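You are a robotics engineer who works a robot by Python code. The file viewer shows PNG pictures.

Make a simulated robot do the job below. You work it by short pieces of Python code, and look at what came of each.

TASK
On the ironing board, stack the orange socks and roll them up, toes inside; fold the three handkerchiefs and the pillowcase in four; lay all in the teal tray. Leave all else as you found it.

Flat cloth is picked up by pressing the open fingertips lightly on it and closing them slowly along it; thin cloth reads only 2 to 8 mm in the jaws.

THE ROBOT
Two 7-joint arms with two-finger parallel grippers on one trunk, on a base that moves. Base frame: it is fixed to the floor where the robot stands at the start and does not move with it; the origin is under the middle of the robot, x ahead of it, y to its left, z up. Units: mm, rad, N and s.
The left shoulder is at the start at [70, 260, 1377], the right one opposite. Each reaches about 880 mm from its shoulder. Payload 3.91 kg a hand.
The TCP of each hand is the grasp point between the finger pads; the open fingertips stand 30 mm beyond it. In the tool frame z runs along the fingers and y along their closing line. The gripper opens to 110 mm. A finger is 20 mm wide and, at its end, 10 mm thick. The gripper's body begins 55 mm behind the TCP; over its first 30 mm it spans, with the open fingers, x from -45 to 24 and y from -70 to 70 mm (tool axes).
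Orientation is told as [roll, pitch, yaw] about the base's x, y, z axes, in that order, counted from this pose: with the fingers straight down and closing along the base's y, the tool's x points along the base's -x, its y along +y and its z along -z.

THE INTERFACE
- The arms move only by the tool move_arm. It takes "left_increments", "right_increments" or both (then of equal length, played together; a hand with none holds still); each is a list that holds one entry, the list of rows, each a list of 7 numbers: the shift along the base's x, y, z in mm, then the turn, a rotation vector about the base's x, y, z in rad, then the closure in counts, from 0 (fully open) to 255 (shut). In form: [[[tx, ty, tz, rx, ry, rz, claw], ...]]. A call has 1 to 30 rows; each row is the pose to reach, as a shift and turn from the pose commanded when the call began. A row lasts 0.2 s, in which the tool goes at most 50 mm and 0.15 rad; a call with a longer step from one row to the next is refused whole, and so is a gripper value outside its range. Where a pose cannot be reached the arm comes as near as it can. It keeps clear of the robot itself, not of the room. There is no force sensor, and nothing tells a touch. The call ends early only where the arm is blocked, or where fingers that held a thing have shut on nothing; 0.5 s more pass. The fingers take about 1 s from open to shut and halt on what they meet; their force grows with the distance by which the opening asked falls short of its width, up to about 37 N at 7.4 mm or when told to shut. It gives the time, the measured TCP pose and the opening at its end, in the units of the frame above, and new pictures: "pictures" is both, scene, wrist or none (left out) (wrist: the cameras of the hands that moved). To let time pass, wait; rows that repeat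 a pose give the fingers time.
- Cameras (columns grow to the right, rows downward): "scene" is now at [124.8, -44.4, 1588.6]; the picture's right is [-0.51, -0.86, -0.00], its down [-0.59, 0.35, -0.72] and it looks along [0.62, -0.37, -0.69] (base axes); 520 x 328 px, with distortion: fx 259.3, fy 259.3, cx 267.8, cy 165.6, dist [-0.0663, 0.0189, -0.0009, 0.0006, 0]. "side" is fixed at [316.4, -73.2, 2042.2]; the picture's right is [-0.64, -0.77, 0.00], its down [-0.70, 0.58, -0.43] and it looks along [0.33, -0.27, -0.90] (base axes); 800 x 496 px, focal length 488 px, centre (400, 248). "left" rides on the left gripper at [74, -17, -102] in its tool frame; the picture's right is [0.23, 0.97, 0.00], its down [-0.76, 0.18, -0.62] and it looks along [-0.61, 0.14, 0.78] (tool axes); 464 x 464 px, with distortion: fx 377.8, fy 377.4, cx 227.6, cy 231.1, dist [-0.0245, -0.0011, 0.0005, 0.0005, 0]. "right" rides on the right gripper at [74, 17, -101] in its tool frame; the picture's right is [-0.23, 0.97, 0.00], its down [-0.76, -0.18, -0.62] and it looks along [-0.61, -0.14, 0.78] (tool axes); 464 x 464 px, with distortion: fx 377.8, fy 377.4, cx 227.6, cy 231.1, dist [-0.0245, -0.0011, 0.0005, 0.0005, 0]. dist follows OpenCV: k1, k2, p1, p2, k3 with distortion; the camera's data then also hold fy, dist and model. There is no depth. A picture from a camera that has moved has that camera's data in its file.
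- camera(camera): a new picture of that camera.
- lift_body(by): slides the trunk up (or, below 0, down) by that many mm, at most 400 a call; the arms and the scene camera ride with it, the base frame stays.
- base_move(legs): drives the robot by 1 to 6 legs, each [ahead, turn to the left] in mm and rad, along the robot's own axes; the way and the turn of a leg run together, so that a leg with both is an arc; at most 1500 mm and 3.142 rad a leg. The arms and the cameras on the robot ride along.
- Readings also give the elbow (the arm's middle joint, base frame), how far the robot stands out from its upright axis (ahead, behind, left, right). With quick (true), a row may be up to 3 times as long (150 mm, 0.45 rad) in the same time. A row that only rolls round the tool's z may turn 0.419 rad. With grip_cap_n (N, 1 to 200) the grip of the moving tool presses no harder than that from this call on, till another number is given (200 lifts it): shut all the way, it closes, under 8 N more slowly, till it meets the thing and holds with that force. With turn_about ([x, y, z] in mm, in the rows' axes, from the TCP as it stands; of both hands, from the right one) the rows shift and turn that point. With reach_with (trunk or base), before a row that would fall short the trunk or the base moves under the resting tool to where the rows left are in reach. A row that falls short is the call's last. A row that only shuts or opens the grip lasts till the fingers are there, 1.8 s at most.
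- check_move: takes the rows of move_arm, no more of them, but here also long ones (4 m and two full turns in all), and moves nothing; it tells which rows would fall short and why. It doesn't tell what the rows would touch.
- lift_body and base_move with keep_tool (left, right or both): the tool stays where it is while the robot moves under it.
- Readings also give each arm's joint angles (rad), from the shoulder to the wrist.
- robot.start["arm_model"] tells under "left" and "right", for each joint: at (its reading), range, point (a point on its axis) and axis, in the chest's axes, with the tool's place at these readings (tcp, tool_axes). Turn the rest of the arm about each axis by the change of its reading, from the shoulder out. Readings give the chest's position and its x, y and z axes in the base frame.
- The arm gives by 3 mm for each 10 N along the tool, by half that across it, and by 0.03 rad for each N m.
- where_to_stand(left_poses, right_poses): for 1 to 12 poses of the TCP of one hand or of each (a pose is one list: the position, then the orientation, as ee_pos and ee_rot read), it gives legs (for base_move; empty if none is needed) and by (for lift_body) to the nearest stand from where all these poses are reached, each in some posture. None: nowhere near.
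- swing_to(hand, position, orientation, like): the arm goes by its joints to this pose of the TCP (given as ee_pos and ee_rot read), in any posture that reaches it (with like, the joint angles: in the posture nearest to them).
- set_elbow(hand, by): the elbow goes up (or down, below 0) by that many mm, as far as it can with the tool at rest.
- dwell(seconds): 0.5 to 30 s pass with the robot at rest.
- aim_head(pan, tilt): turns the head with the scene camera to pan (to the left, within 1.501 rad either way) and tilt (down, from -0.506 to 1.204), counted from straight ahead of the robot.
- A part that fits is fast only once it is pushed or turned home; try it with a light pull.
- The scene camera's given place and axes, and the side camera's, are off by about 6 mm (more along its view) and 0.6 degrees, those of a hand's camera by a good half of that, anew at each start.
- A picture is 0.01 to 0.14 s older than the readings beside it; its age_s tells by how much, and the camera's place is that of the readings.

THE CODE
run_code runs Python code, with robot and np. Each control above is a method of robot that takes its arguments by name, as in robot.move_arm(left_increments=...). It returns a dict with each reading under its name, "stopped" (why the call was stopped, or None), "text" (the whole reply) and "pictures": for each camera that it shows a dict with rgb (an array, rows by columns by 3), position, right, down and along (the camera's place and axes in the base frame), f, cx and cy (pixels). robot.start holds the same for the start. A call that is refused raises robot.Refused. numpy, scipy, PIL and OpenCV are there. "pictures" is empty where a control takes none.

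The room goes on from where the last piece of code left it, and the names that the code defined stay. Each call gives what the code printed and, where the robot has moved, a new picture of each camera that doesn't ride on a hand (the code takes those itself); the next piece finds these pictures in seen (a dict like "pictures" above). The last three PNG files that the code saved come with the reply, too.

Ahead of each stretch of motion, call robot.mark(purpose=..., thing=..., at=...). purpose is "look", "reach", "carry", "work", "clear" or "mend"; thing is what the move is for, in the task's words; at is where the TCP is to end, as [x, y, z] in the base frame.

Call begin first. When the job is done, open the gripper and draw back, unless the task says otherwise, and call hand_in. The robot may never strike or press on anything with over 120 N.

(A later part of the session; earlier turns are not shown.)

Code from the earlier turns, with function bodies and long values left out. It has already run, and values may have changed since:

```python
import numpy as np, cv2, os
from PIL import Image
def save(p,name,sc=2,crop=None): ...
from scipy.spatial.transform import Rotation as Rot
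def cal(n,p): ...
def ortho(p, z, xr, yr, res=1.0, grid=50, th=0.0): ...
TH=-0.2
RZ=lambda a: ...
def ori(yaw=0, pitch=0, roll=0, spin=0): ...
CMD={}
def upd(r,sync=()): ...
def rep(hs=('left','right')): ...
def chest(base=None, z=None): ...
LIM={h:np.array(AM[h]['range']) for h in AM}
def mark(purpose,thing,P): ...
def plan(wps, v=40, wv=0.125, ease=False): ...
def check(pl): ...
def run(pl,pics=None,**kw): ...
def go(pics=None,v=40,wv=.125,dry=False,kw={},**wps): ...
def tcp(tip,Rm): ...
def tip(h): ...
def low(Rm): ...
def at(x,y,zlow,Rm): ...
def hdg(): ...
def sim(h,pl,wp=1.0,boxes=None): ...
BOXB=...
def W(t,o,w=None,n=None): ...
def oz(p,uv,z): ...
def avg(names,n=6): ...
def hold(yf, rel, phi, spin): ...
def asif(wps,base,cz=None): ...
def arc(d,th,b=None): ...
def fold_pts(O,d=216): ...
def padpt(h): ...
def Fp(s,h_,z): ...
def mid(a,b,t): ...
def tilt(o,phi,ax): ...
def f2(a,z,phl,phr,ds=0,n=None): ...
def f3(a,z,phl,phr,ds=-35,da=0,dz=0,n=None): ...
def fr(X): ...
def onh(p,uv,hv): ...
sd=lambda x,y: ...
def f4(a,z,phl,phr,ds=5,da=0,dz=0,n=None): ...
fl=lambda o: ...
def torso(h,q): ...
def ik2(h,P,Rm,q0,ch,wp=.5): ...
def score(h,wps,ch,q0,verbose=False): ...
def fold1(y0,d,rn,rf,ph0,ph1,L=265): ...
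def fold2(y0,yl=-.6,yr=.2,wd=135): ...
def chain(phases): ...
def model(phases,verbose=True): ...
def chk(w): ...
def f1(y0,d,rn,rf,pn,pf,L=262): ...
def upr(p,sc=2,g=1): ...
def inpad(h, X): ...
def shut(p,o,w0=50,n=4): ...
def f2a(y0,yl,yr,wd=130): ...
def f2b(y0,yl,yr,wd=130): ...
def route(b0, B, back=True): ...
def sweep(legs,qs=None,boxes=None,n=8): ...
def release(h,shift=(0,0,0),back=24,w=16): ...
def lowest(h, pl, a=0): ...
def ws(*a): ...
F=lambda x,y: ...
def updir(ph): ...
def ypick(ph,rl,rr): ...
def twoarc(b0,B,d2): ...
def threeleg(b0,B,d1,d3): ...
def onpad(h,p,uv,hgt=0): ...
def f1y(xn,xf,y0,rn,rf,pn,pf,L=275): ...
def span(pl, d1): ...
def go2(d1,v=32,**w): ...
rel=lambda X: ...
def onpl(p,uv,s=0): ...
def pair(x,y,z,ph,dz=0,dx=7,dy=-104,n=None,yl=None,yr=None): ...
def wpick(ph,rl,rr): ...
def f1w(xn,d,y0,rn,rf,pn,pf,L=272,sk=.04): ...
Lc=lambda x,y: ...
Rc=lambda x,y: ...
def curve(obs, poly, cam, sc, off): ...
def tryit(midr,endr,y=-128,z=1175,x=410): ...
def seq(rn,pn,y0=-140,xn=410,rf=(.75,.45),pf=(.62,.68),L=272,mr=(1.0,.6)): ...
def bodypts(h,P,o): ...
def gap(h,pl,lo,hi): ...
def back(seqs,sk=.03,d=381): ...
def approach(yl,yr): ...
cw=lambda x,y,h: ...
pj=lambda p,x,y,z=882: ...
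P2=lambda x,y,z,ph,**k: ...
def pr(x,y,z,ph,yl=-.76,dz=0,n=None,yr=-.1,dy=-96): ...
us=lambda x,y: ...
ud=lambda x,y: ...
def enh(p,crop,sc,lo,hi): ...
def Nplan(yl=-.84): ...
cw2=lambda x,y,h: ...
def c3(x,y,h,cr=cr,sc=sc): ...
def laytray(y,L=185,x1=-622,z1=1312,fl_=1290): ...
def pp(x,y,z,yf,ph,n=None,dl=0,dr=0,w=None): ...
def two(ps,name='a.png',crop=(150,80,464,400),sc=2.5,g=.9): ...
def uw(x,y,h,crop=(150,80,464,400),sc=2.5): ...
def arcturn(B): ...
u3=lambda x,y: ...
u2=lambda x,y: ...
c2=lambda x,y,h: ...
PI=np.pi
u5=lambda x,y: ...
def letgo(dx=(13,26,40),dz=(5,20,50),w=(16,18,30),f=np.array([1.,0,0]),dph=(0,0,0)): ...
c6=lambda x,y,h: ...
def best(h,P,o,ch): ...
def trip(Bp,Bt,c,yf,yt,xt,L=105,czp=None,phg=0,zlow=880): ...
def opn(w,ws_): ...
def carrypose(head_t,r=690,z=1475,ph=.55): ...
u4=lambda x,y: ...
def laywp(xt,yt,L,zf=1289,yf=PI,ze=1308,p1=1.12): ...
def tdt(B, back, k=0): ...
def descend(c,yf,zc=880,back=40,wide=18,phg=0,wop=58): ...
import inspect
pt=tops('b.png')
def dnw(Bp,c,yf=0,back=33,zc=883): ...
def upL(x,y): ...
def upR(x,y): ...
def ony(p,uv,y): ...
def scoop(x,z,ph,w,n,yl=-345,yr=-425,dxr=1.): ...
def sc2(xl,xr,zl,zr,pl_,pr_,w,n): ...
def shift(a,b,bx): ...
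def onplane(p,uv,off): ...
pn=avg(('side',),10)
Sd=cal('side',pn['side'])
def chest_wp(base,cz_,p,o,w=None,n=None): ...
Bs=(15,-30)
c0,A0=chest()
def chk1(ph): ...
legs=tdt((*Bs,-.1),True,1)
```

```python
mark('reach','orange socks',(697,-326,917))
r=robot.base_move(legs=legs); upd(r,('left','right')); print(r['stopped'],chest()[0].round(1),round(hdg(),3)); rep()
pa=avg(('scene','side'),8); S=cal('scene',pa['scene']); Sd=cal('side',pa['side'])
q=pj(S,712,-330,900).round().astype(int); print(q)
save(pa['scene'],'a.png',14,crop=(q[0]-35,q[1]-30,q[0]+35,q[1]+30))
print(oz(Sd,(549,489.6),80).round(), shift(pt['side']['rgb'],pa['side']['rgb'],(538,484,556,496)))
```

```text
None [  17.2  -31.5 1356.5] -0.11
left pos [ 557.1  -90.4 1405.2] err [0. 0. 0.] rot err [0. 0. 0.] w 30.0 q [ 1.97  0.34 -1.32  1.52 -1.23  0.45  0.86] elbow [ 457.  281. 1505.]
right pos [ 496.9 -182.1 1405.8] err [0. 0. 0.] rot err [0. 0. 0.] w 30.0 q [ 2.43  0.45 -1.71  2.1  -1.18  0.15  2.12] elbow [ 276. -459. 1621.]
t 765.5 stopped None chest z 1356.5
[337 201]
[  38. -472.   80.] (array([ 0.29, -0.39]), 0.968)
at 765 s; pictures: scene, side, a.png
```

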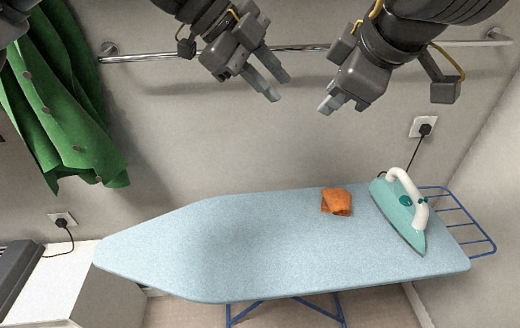

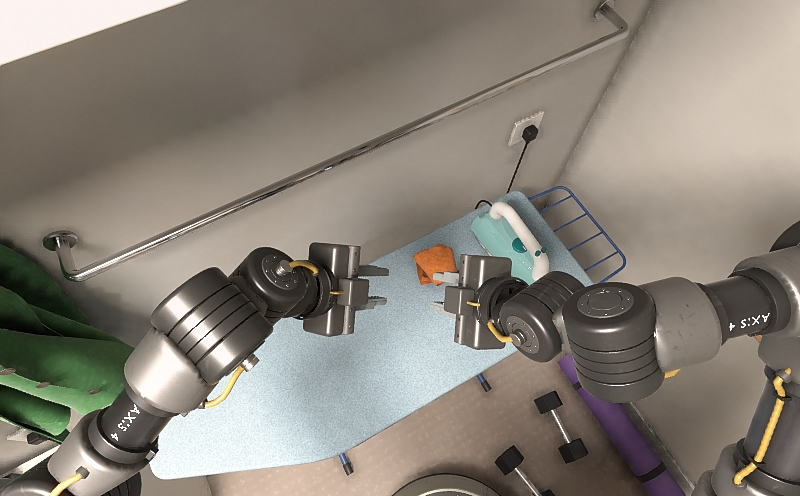

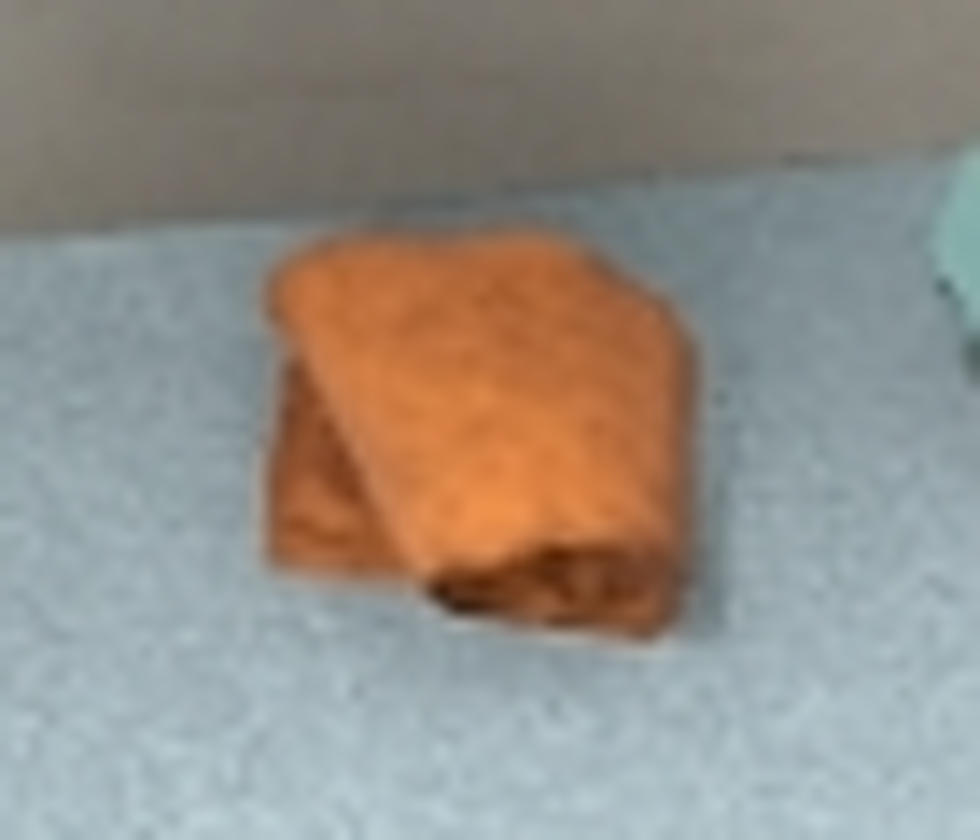

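```python
Bp=(*chest()[0][:2],hdg()); c0,A0=chest(); oLp=A0.T@CMD['left'][1]
og=ori(-.16,.45,0,-PI); om=mid(CMD['right'][1],og,.6)
G=np.array([710,-328.]); 
pre=at(G[0],G[1],886,og)-70*og[:,2]
lpk=chest_wp(Bp,None,(520,170,40),RZ(.2)@oLp,30)
w={'left':[lpk],'right':[W((590,-270,1200),om,70),(pre-70*og[:,2],mid(om,og,.9),104),(pre,og,109,3)]}
pl=plan(w,46,.14); print(len(pl['right']),check(pl)); 
for h in w: sim(h,pl,boxes=BOXB)
print(min(np.linalg.norm(bodypts('left',*a[:2])[:,None]-bodypts('right',*b[:2])[None],axis=2).min() for a,b in zip(pl['left'],pl['right'])))
if check(pl)=='every row is in reach':
    r=run(pl); rep()
    ps=avg(('right','side','scene'),5); save(ps['right'],'a.png',2.5); R_=cal('right',ps['right'])
    Image.fromarray(np.hstack([ortho(R_,z,(630,810),(-430,-240),.25,25,TH) for z in (886,900)])).save('b.png')
```

```text
18 every row is in reach
left model end q [ 2.28  0.82 -1.7   1.84 -1.01  0.61  1.  ] err 0.0 clear {'board': 484, 'iron': 519, 'rail': 162, 'wall': 247, 'coat': 106, 'side': 810, 'plug': 653} elbow [ 359.  449. 1536.]
right model end q [ 1.46  0.41 -1.87  1.3  -0.94 -0.37 -0.66] err 0.0 clear {'board': 66, 'iron': 77, 'rail': 168, 'wall': 154, 'coat': 515, 'side': 361, 'plug': 297} elbow [ 399. -458. 1308.]
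114.96626461237459
left pos [ 549.3   99.2 1419.4] err [ 1. -0. -0.] rot err [-0.003 -0.004 -0.001] w 30.0 q [ 2.11  0.81 -1.43  1.81 -1.21  0.56  0.94] elbow [ 381.  444. 1506.]
right pos [ 668.1 -320.9  980.4] err [1.  0.2 0. ] rot err [ 0.002  0.003 -0.001] w 106.9 q [ 1.61  0.33 -2.21  1.33 -0.76 -0.22 -0.48] elbow [ 411. -435. 1351.]
t 770.3 stopped None chest z 1356.3
at 770 s; pictures: scene, side, a.png, b.png
```

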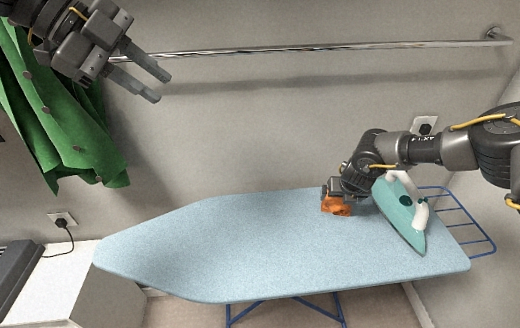

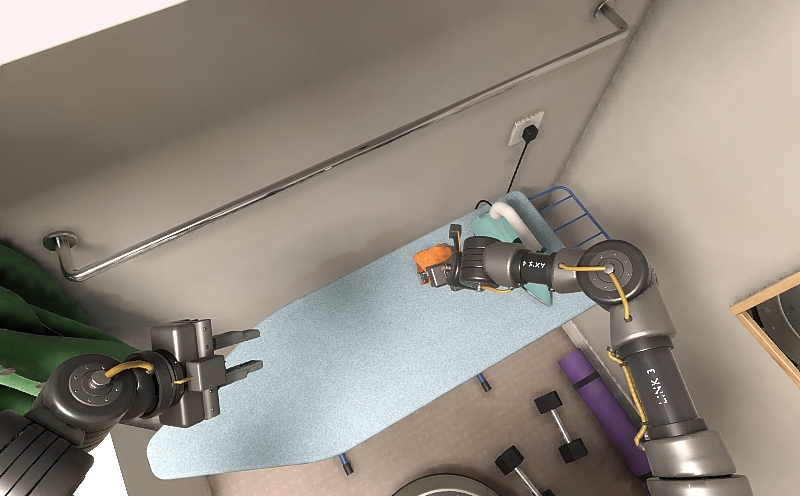

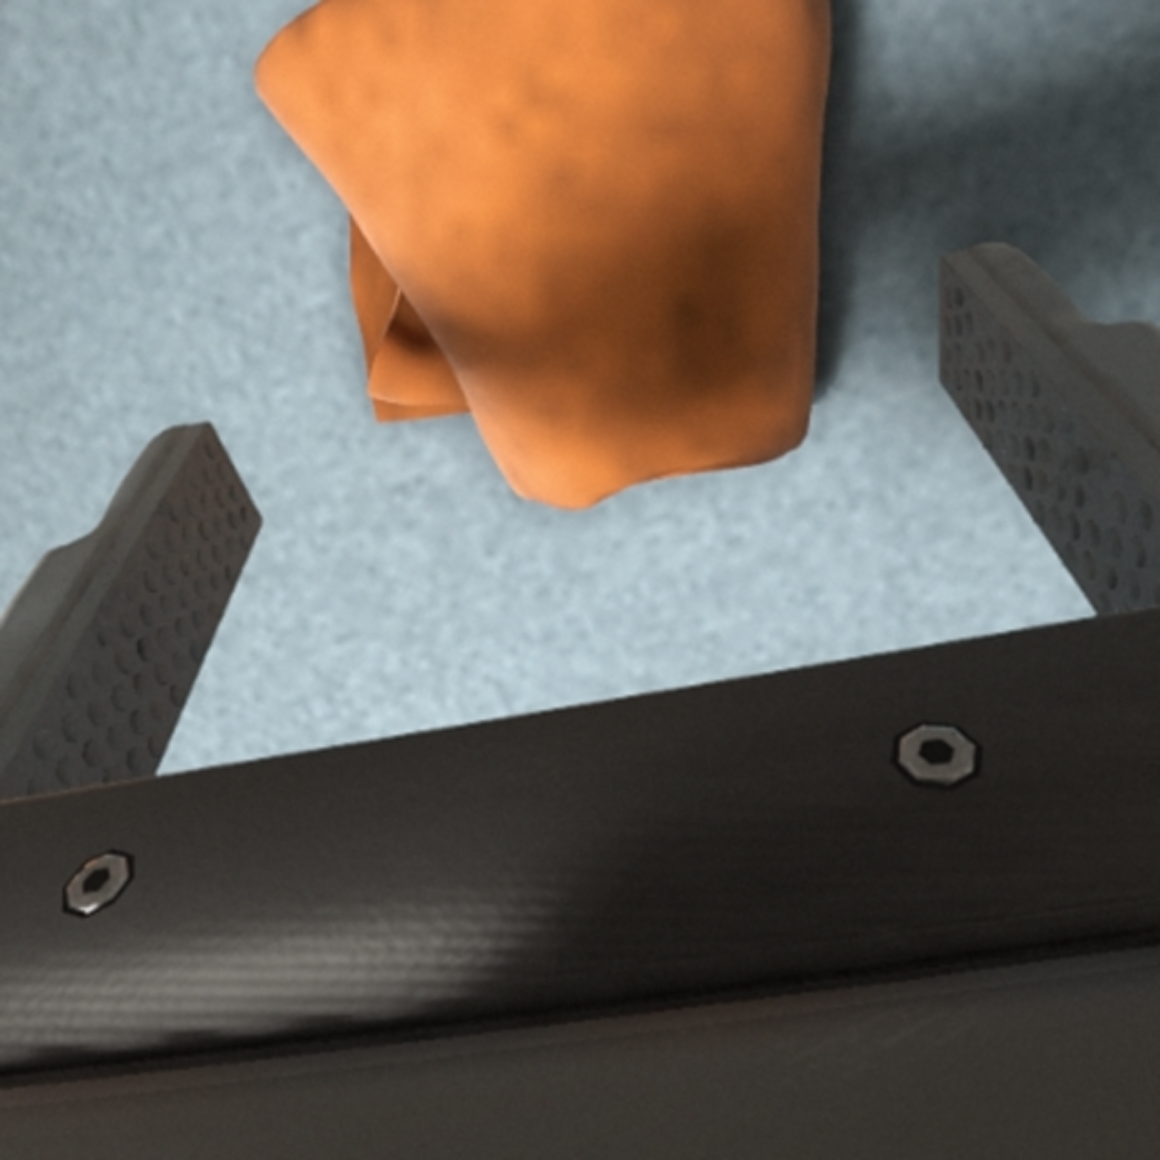

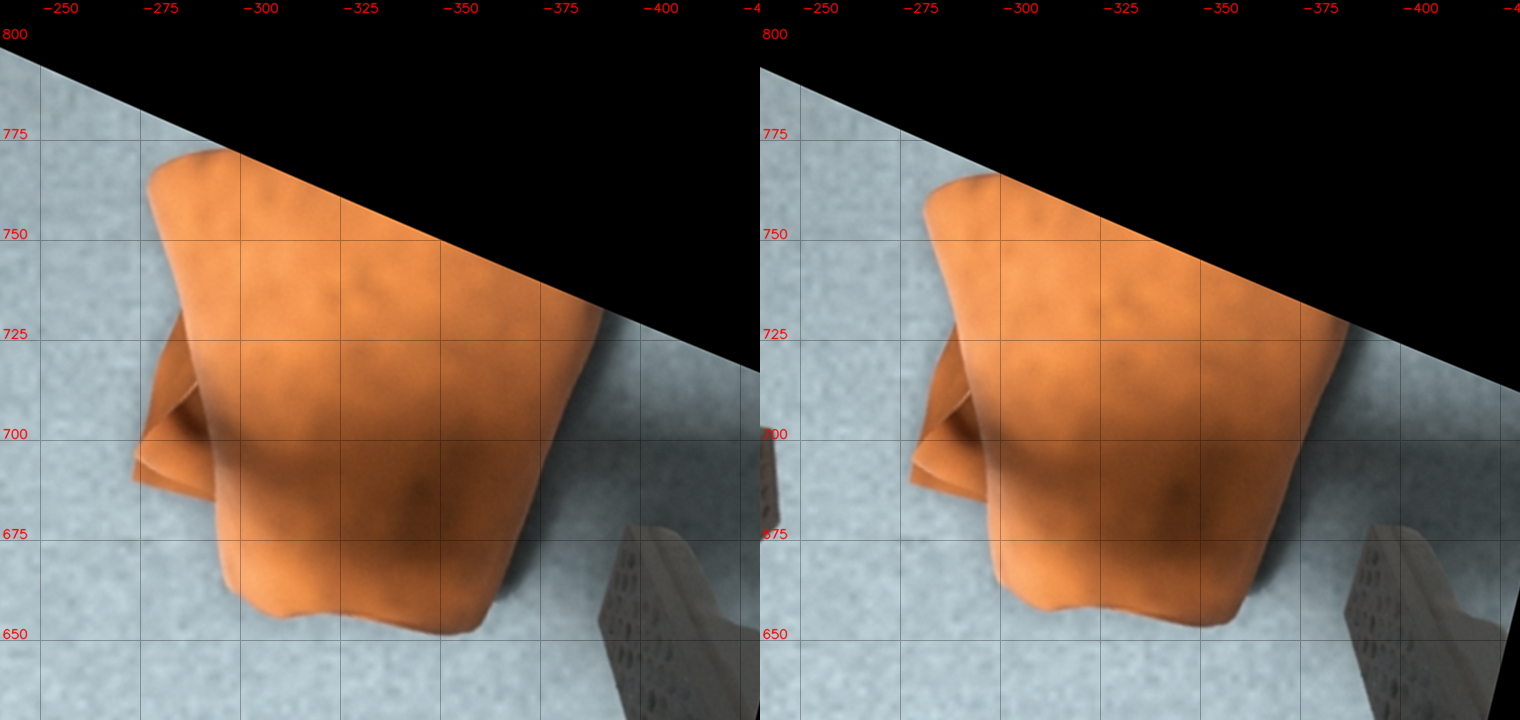

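```python
og=ori(-.22,.45,0,-PI); Pg=at(710.5,-329,885,og)
mark('reach','orange socks',Pg)
r=go(right=[(Pg-30*og[:,2],og,110,2),(Pg,og,110,2),(Pg,og,32,7),(Pg,og,32,1)])
ps=avg(('right','side','scene'),4); save(ps['right'],'a.png',2.2)
S=cal('scene',ps['scene']); q=pj(S,705,-330,915).round().astype(int); save(ps['scene'],'b.png',12,crop=(q[0]-40,q[1]-35,q[0]+40,q[1]+30))
save(ps['side'],'c.png',9,crop=(395,215,495,305))
```

```text
right pos [ 698.5 -325.6  916.7] err [0.7 0.5 0.3] rot err [-0.002  0.001  0.002] w 31.8 q [ 1.42  0.23 -2.14  0.98 -0.72 -0.18 -0.61] elbow [ 414. -399. 1284.]
t 775.2 stopped None chest z 1356.4
at 775 s; pictures: scene, side, a.png, b.png, c.png
```

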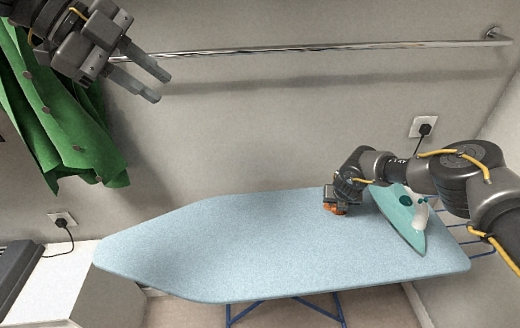

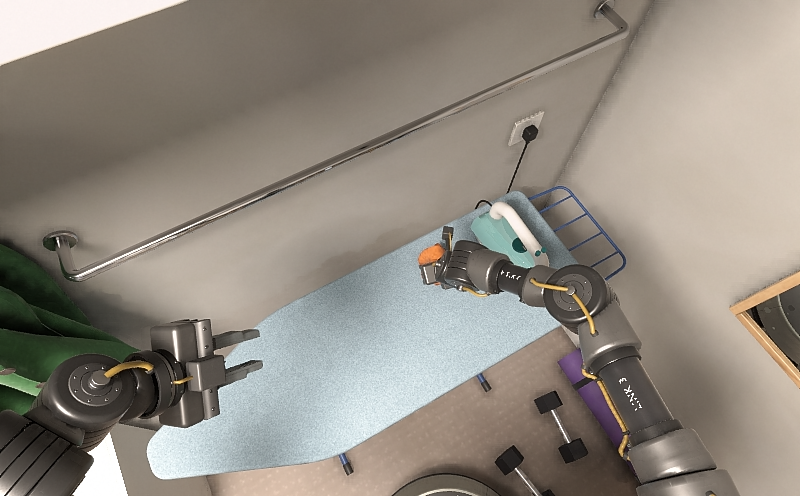

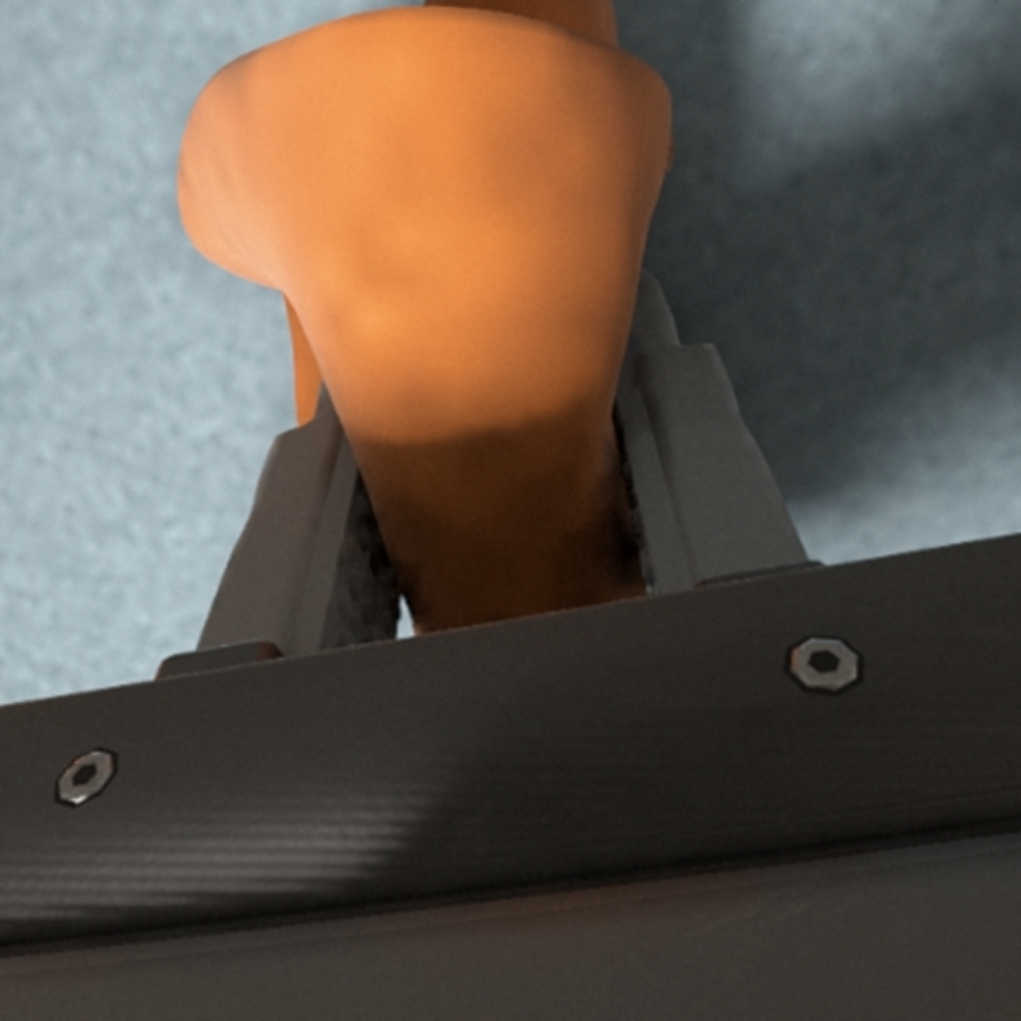

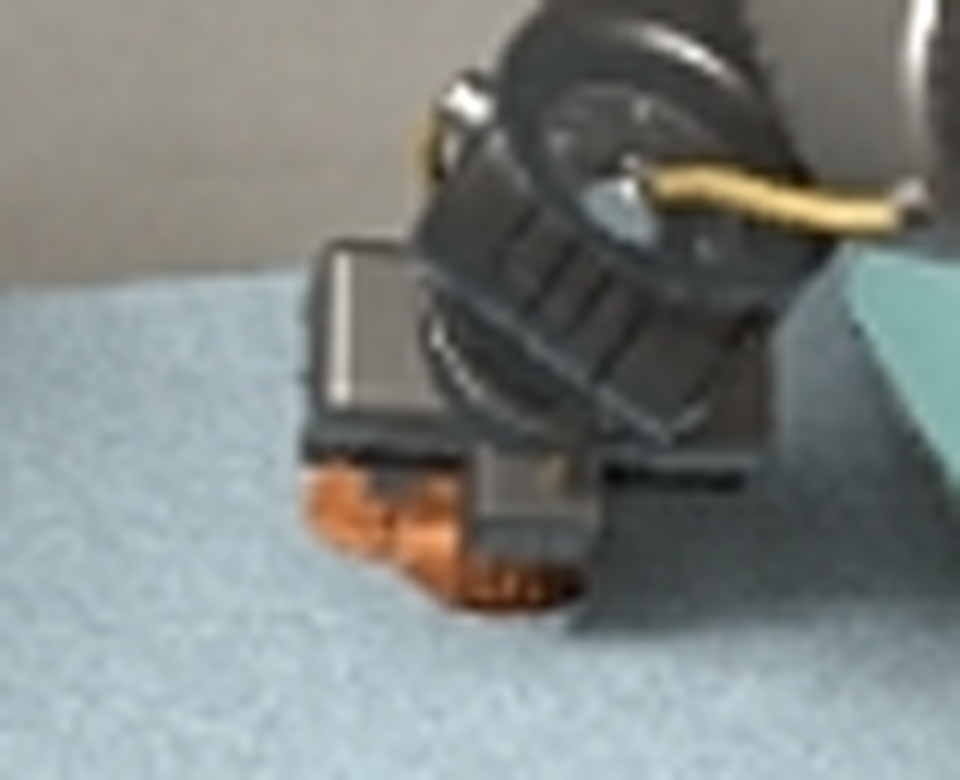

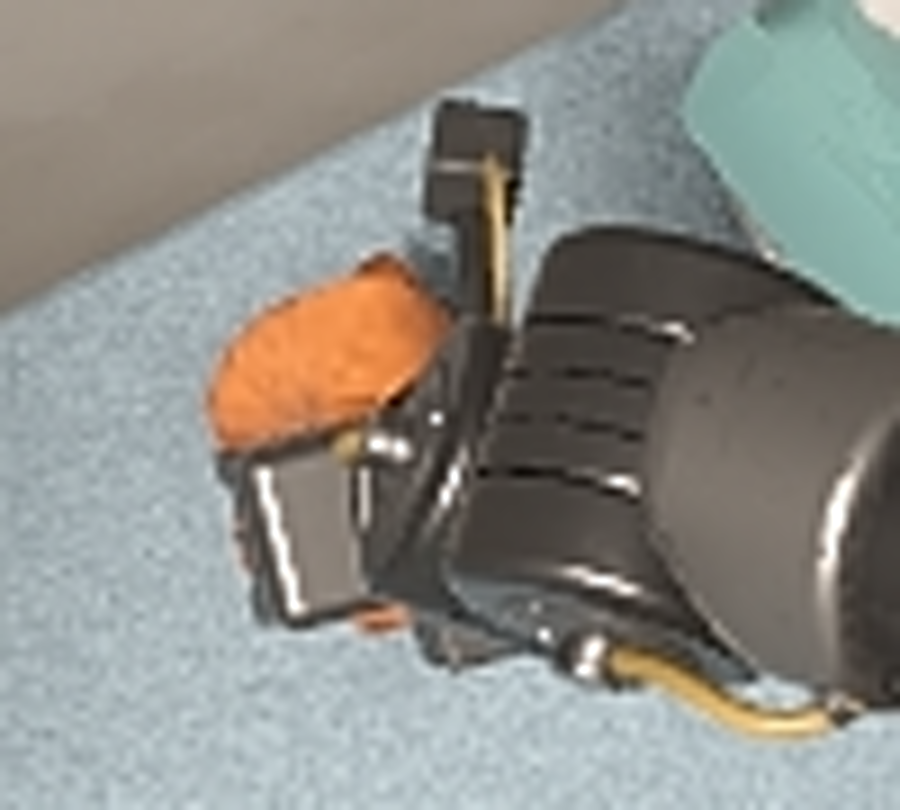

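```python
mark('carry','orange socks',(-595,-140,1325))
r=go(right=[(Pg,og,26,2),(Pg+[-3,0,30],og,26,2),(Pg+[-25,5,130],og,26,3)])
ps=avg(('right','side','scene','left'),5); save(ps['right'],'a.png',2.2)
S=cal('scene',ps['scene']); q=pj(S,685,-325,1000).round().astype(int); save(ps['scene'],'b.png',12,crop=(q[0]-40,q[1]-35,q[0]+40,q[1]+40))
L_=cal('left',ps['left']); q=pj(L_,685,-325,1000).round().astype(int); print(q); save(ps['left'],'c.png',2)
```

```text
right pos [ 674.5 -321.1 1046.2] err [ 1.8  0.1 -0.2] rot err [-0.002  0.001  0.002] w 26.6 q [ 1.67  0.36 -2.04  1.36 -0.97 -0.23 -0.45] elbow [ 406. -445. 1378.]
t 777.9 stopped None chest z 1356.3
[266  21]
at 778 s; pictures: scene, side, a.png, b.png, c.png
```

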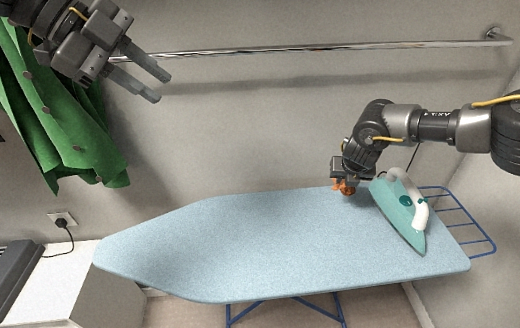

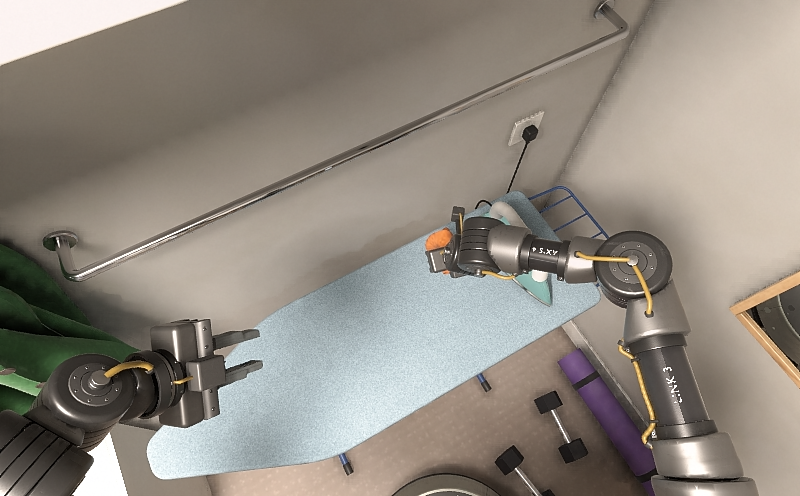

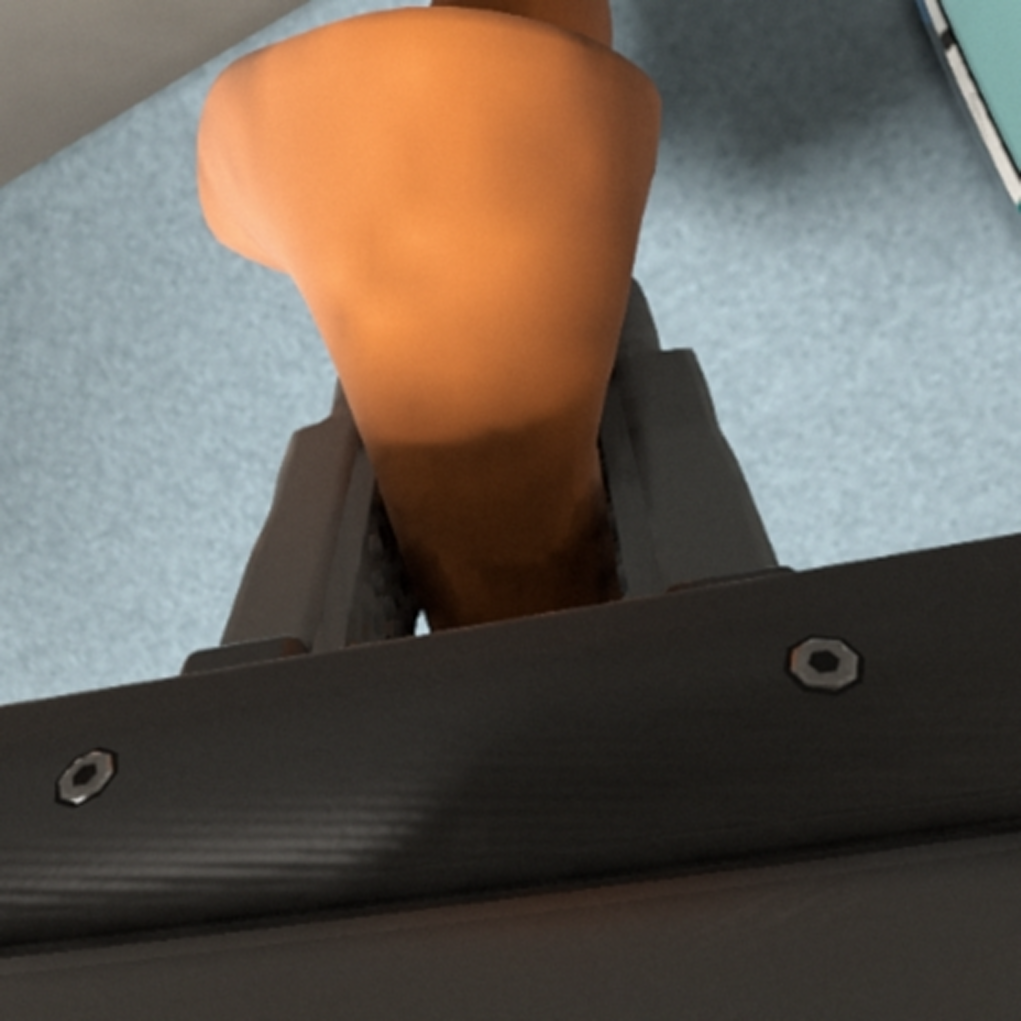

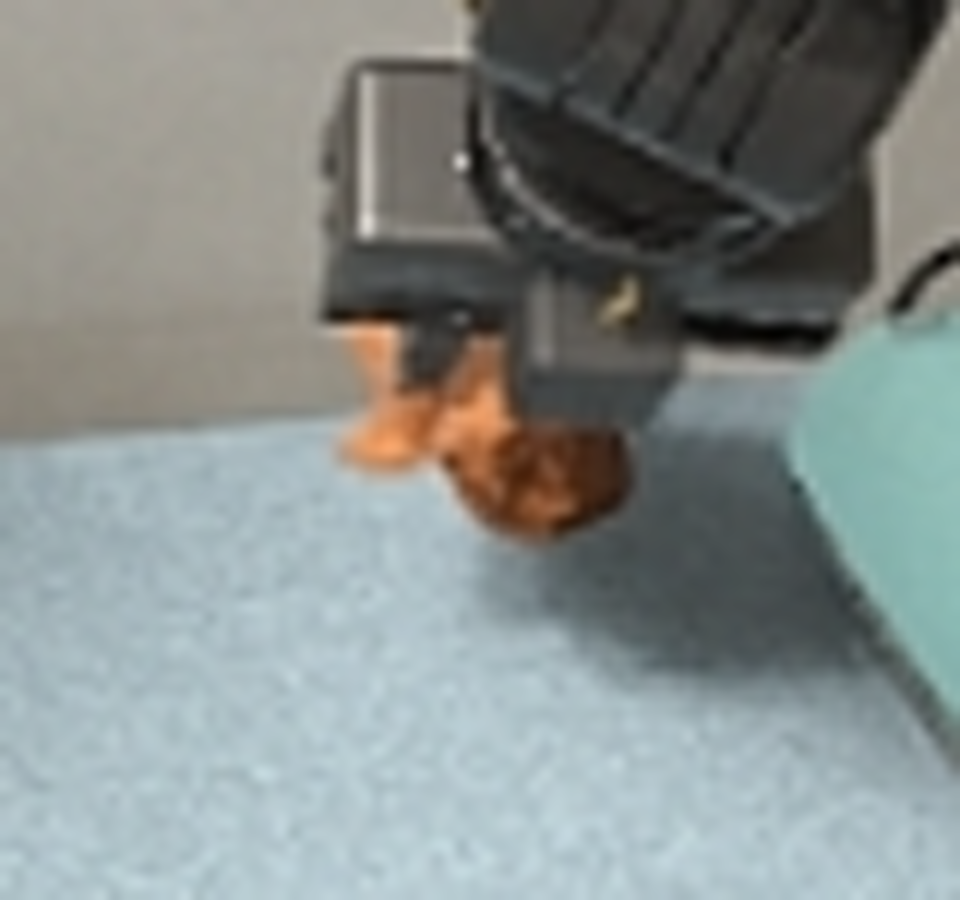

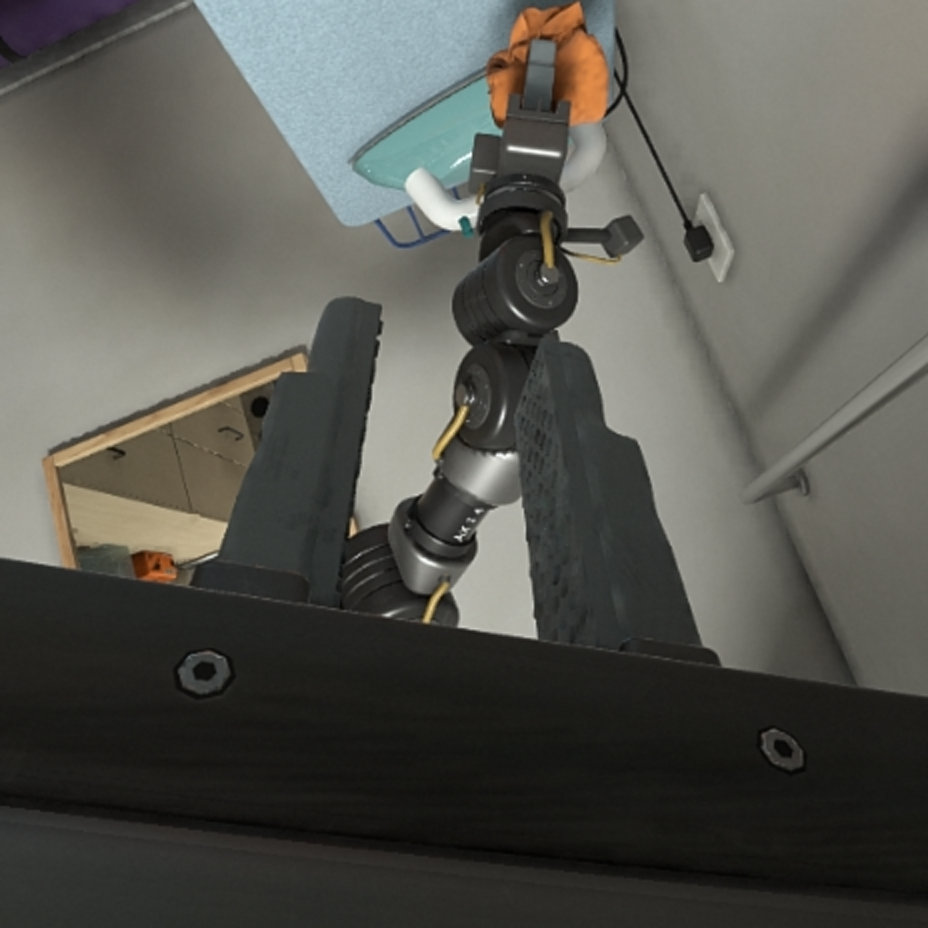

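```python
ht=-2.78; hd=hdg(); oc=ori(hd+(PI-ht%(2*PI)),.5,0,-PI)
w={'right':[W((635,-260,1230),mid(og,oc,.5)),W((600,-200,1410),oc)]}
pl=plan(w,44,.13); t=check(pl); print(len(pl['right']),t); sim('right',pl,boxes=BOXB)
if t=='every row is in reach':
    r=run(pl); rep()
    ps=avg(('right','scene','left'),5)
    S=cal('scene',ps['scene']); q=pj(S,600,-200,1420).round().astype(int); save(ps['scene'],'a.png',8,crop=(q[0]-60,max(q[1]-50,0),q[0]+60,q[1]+60))
    save(np.rot90(ps['left']['rgb'],2),'b.png',2.2)
    legs=[[0,float(ht-hdg())]]; sweep(legs,n=24)
```

```text
11 every row is in reach
right model end q [ 2.56 -0.01 -2.19  1.44 -1.22  0.56  0.09] err 0.0 clear {'board': 167, 'iron': 115, 'rail': 103, 'wall': 160, 'coat': 437, 'side': 401, 'plug': 317} elbow [ 283. -293. 1663.]
left pos [ 549.9   99.2 1419.2] err [ 1.6 -0.  -0.2] rot err [-0.003 -0.003 -0.002] w 30.0 q [ 2.11  0.81 -1.43  1.81 -1.21  0.56  0.94] elbow [ 381.  444. 1506.]
right pos [ 587.7 -193.4 1436.9] err [0.5 0.1 0.6] rot err [ 0.004 -0.001 -0.002] w 26.6 q [ 2.55 -0.   -2.17  1.42 -1.25  0.55  0.08] elbow [ 284. -294. 1660.]
t 781.7 stopped None chest z 1356.1
end [ 17.2  -31.51  -2.78] {'shelf': (120, 'right'), 'tray': (82, 'right'), 'dehum': (473, 'right'), 'bwall': (298, 'right'), 'board': (438, 'left'), 'iron': (364, 'left'), 'rail': (130, 'left'), 'wall': (191, 'left'), 'coat': (68, 'left'), 'side': (219, 'left'), 'plug': (483, 'right')}
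at 790 s; pictures: scene, side, a.png, b.png
```

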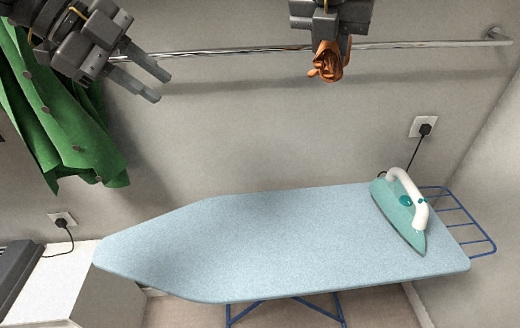

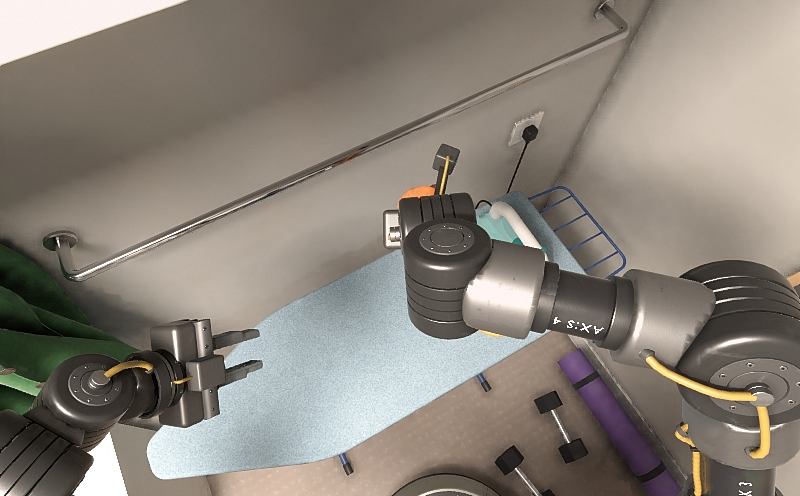

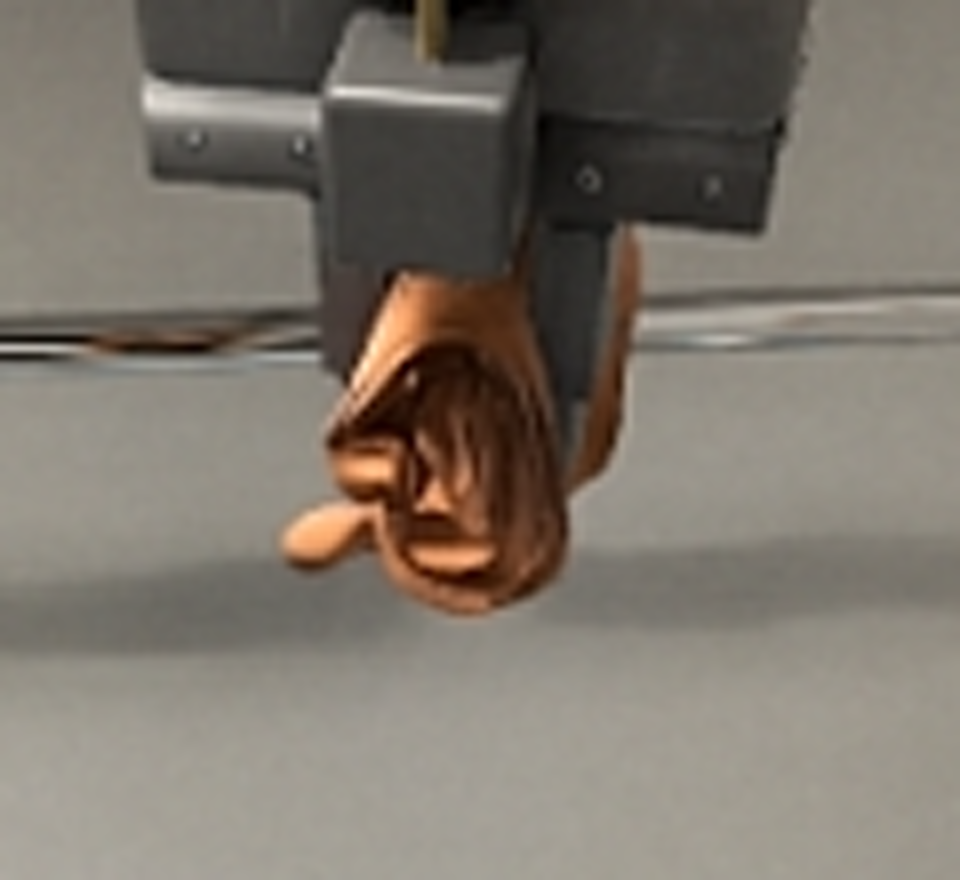

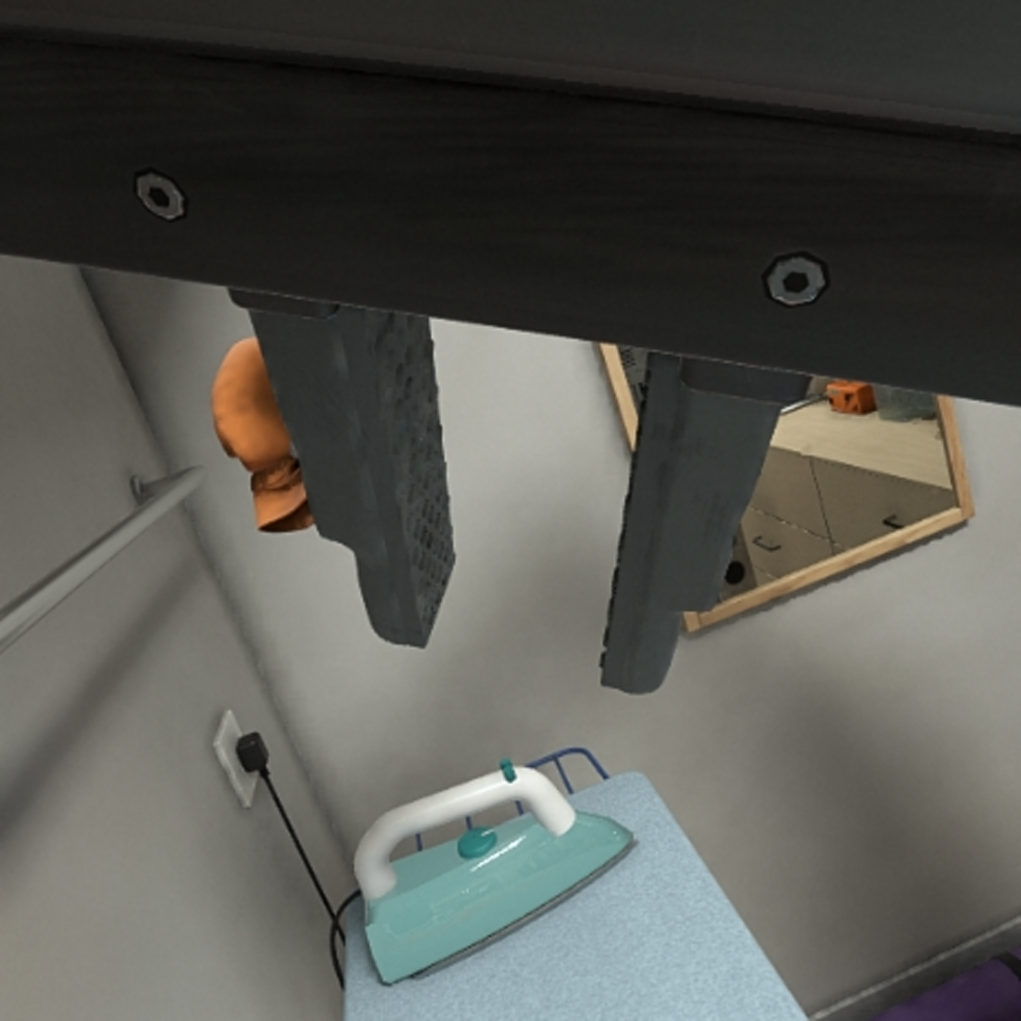

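```python
r=robot.base_move(legs=legs); upd(r,('left','right')); print(r['stopped'],chest()[0].round(1),round(hdg(),3)); rep()
ps=avg(('right','scene'),4); S=cal('scene',ps['scene']); R_=cal('right',ps['right'])
save(ps['scene'],'a.png',5,crop=(190,0,500,200)); save(ps['right'],'b.png',2)
Image.fromarray(ortho(S,1290,(-850,-500),(-420,140),.5,50,TH)).save('c.png')
print(tip('right').round(1),Rot.from_matrix(CMD['right'][1]@ori(PI,.5,0,-PI).T).as_rotvec().round(3))
```

```text
None [  15.3  -30.  1356.1] -2.794
left pos [-406.7 -382.1 1418.7] err [0. 0. 0.] rot err [0. 0. 0.] w 30.0 q [ 2.11  0.81 -1.43  1.82 -1.21  0.56  0.94] elbow [-104. -618. 1506.]
right pos [-569.2 -135.6 1436. ] err [0. 0. 0.] rot err [0. 0. 0.] w 25.9 q [ 2.55 -0.   -2.16  1.42 -1.25  0.55  0.08] elbow [-342.   89. 1660.]
t 799.7 stopped None chest z 1356.1
[-583.6 -135.4 1409.7] [-0.003 -0.001 -0.021]
at 804 s; pictures: scene, side, a.png, b.png, c.png
```

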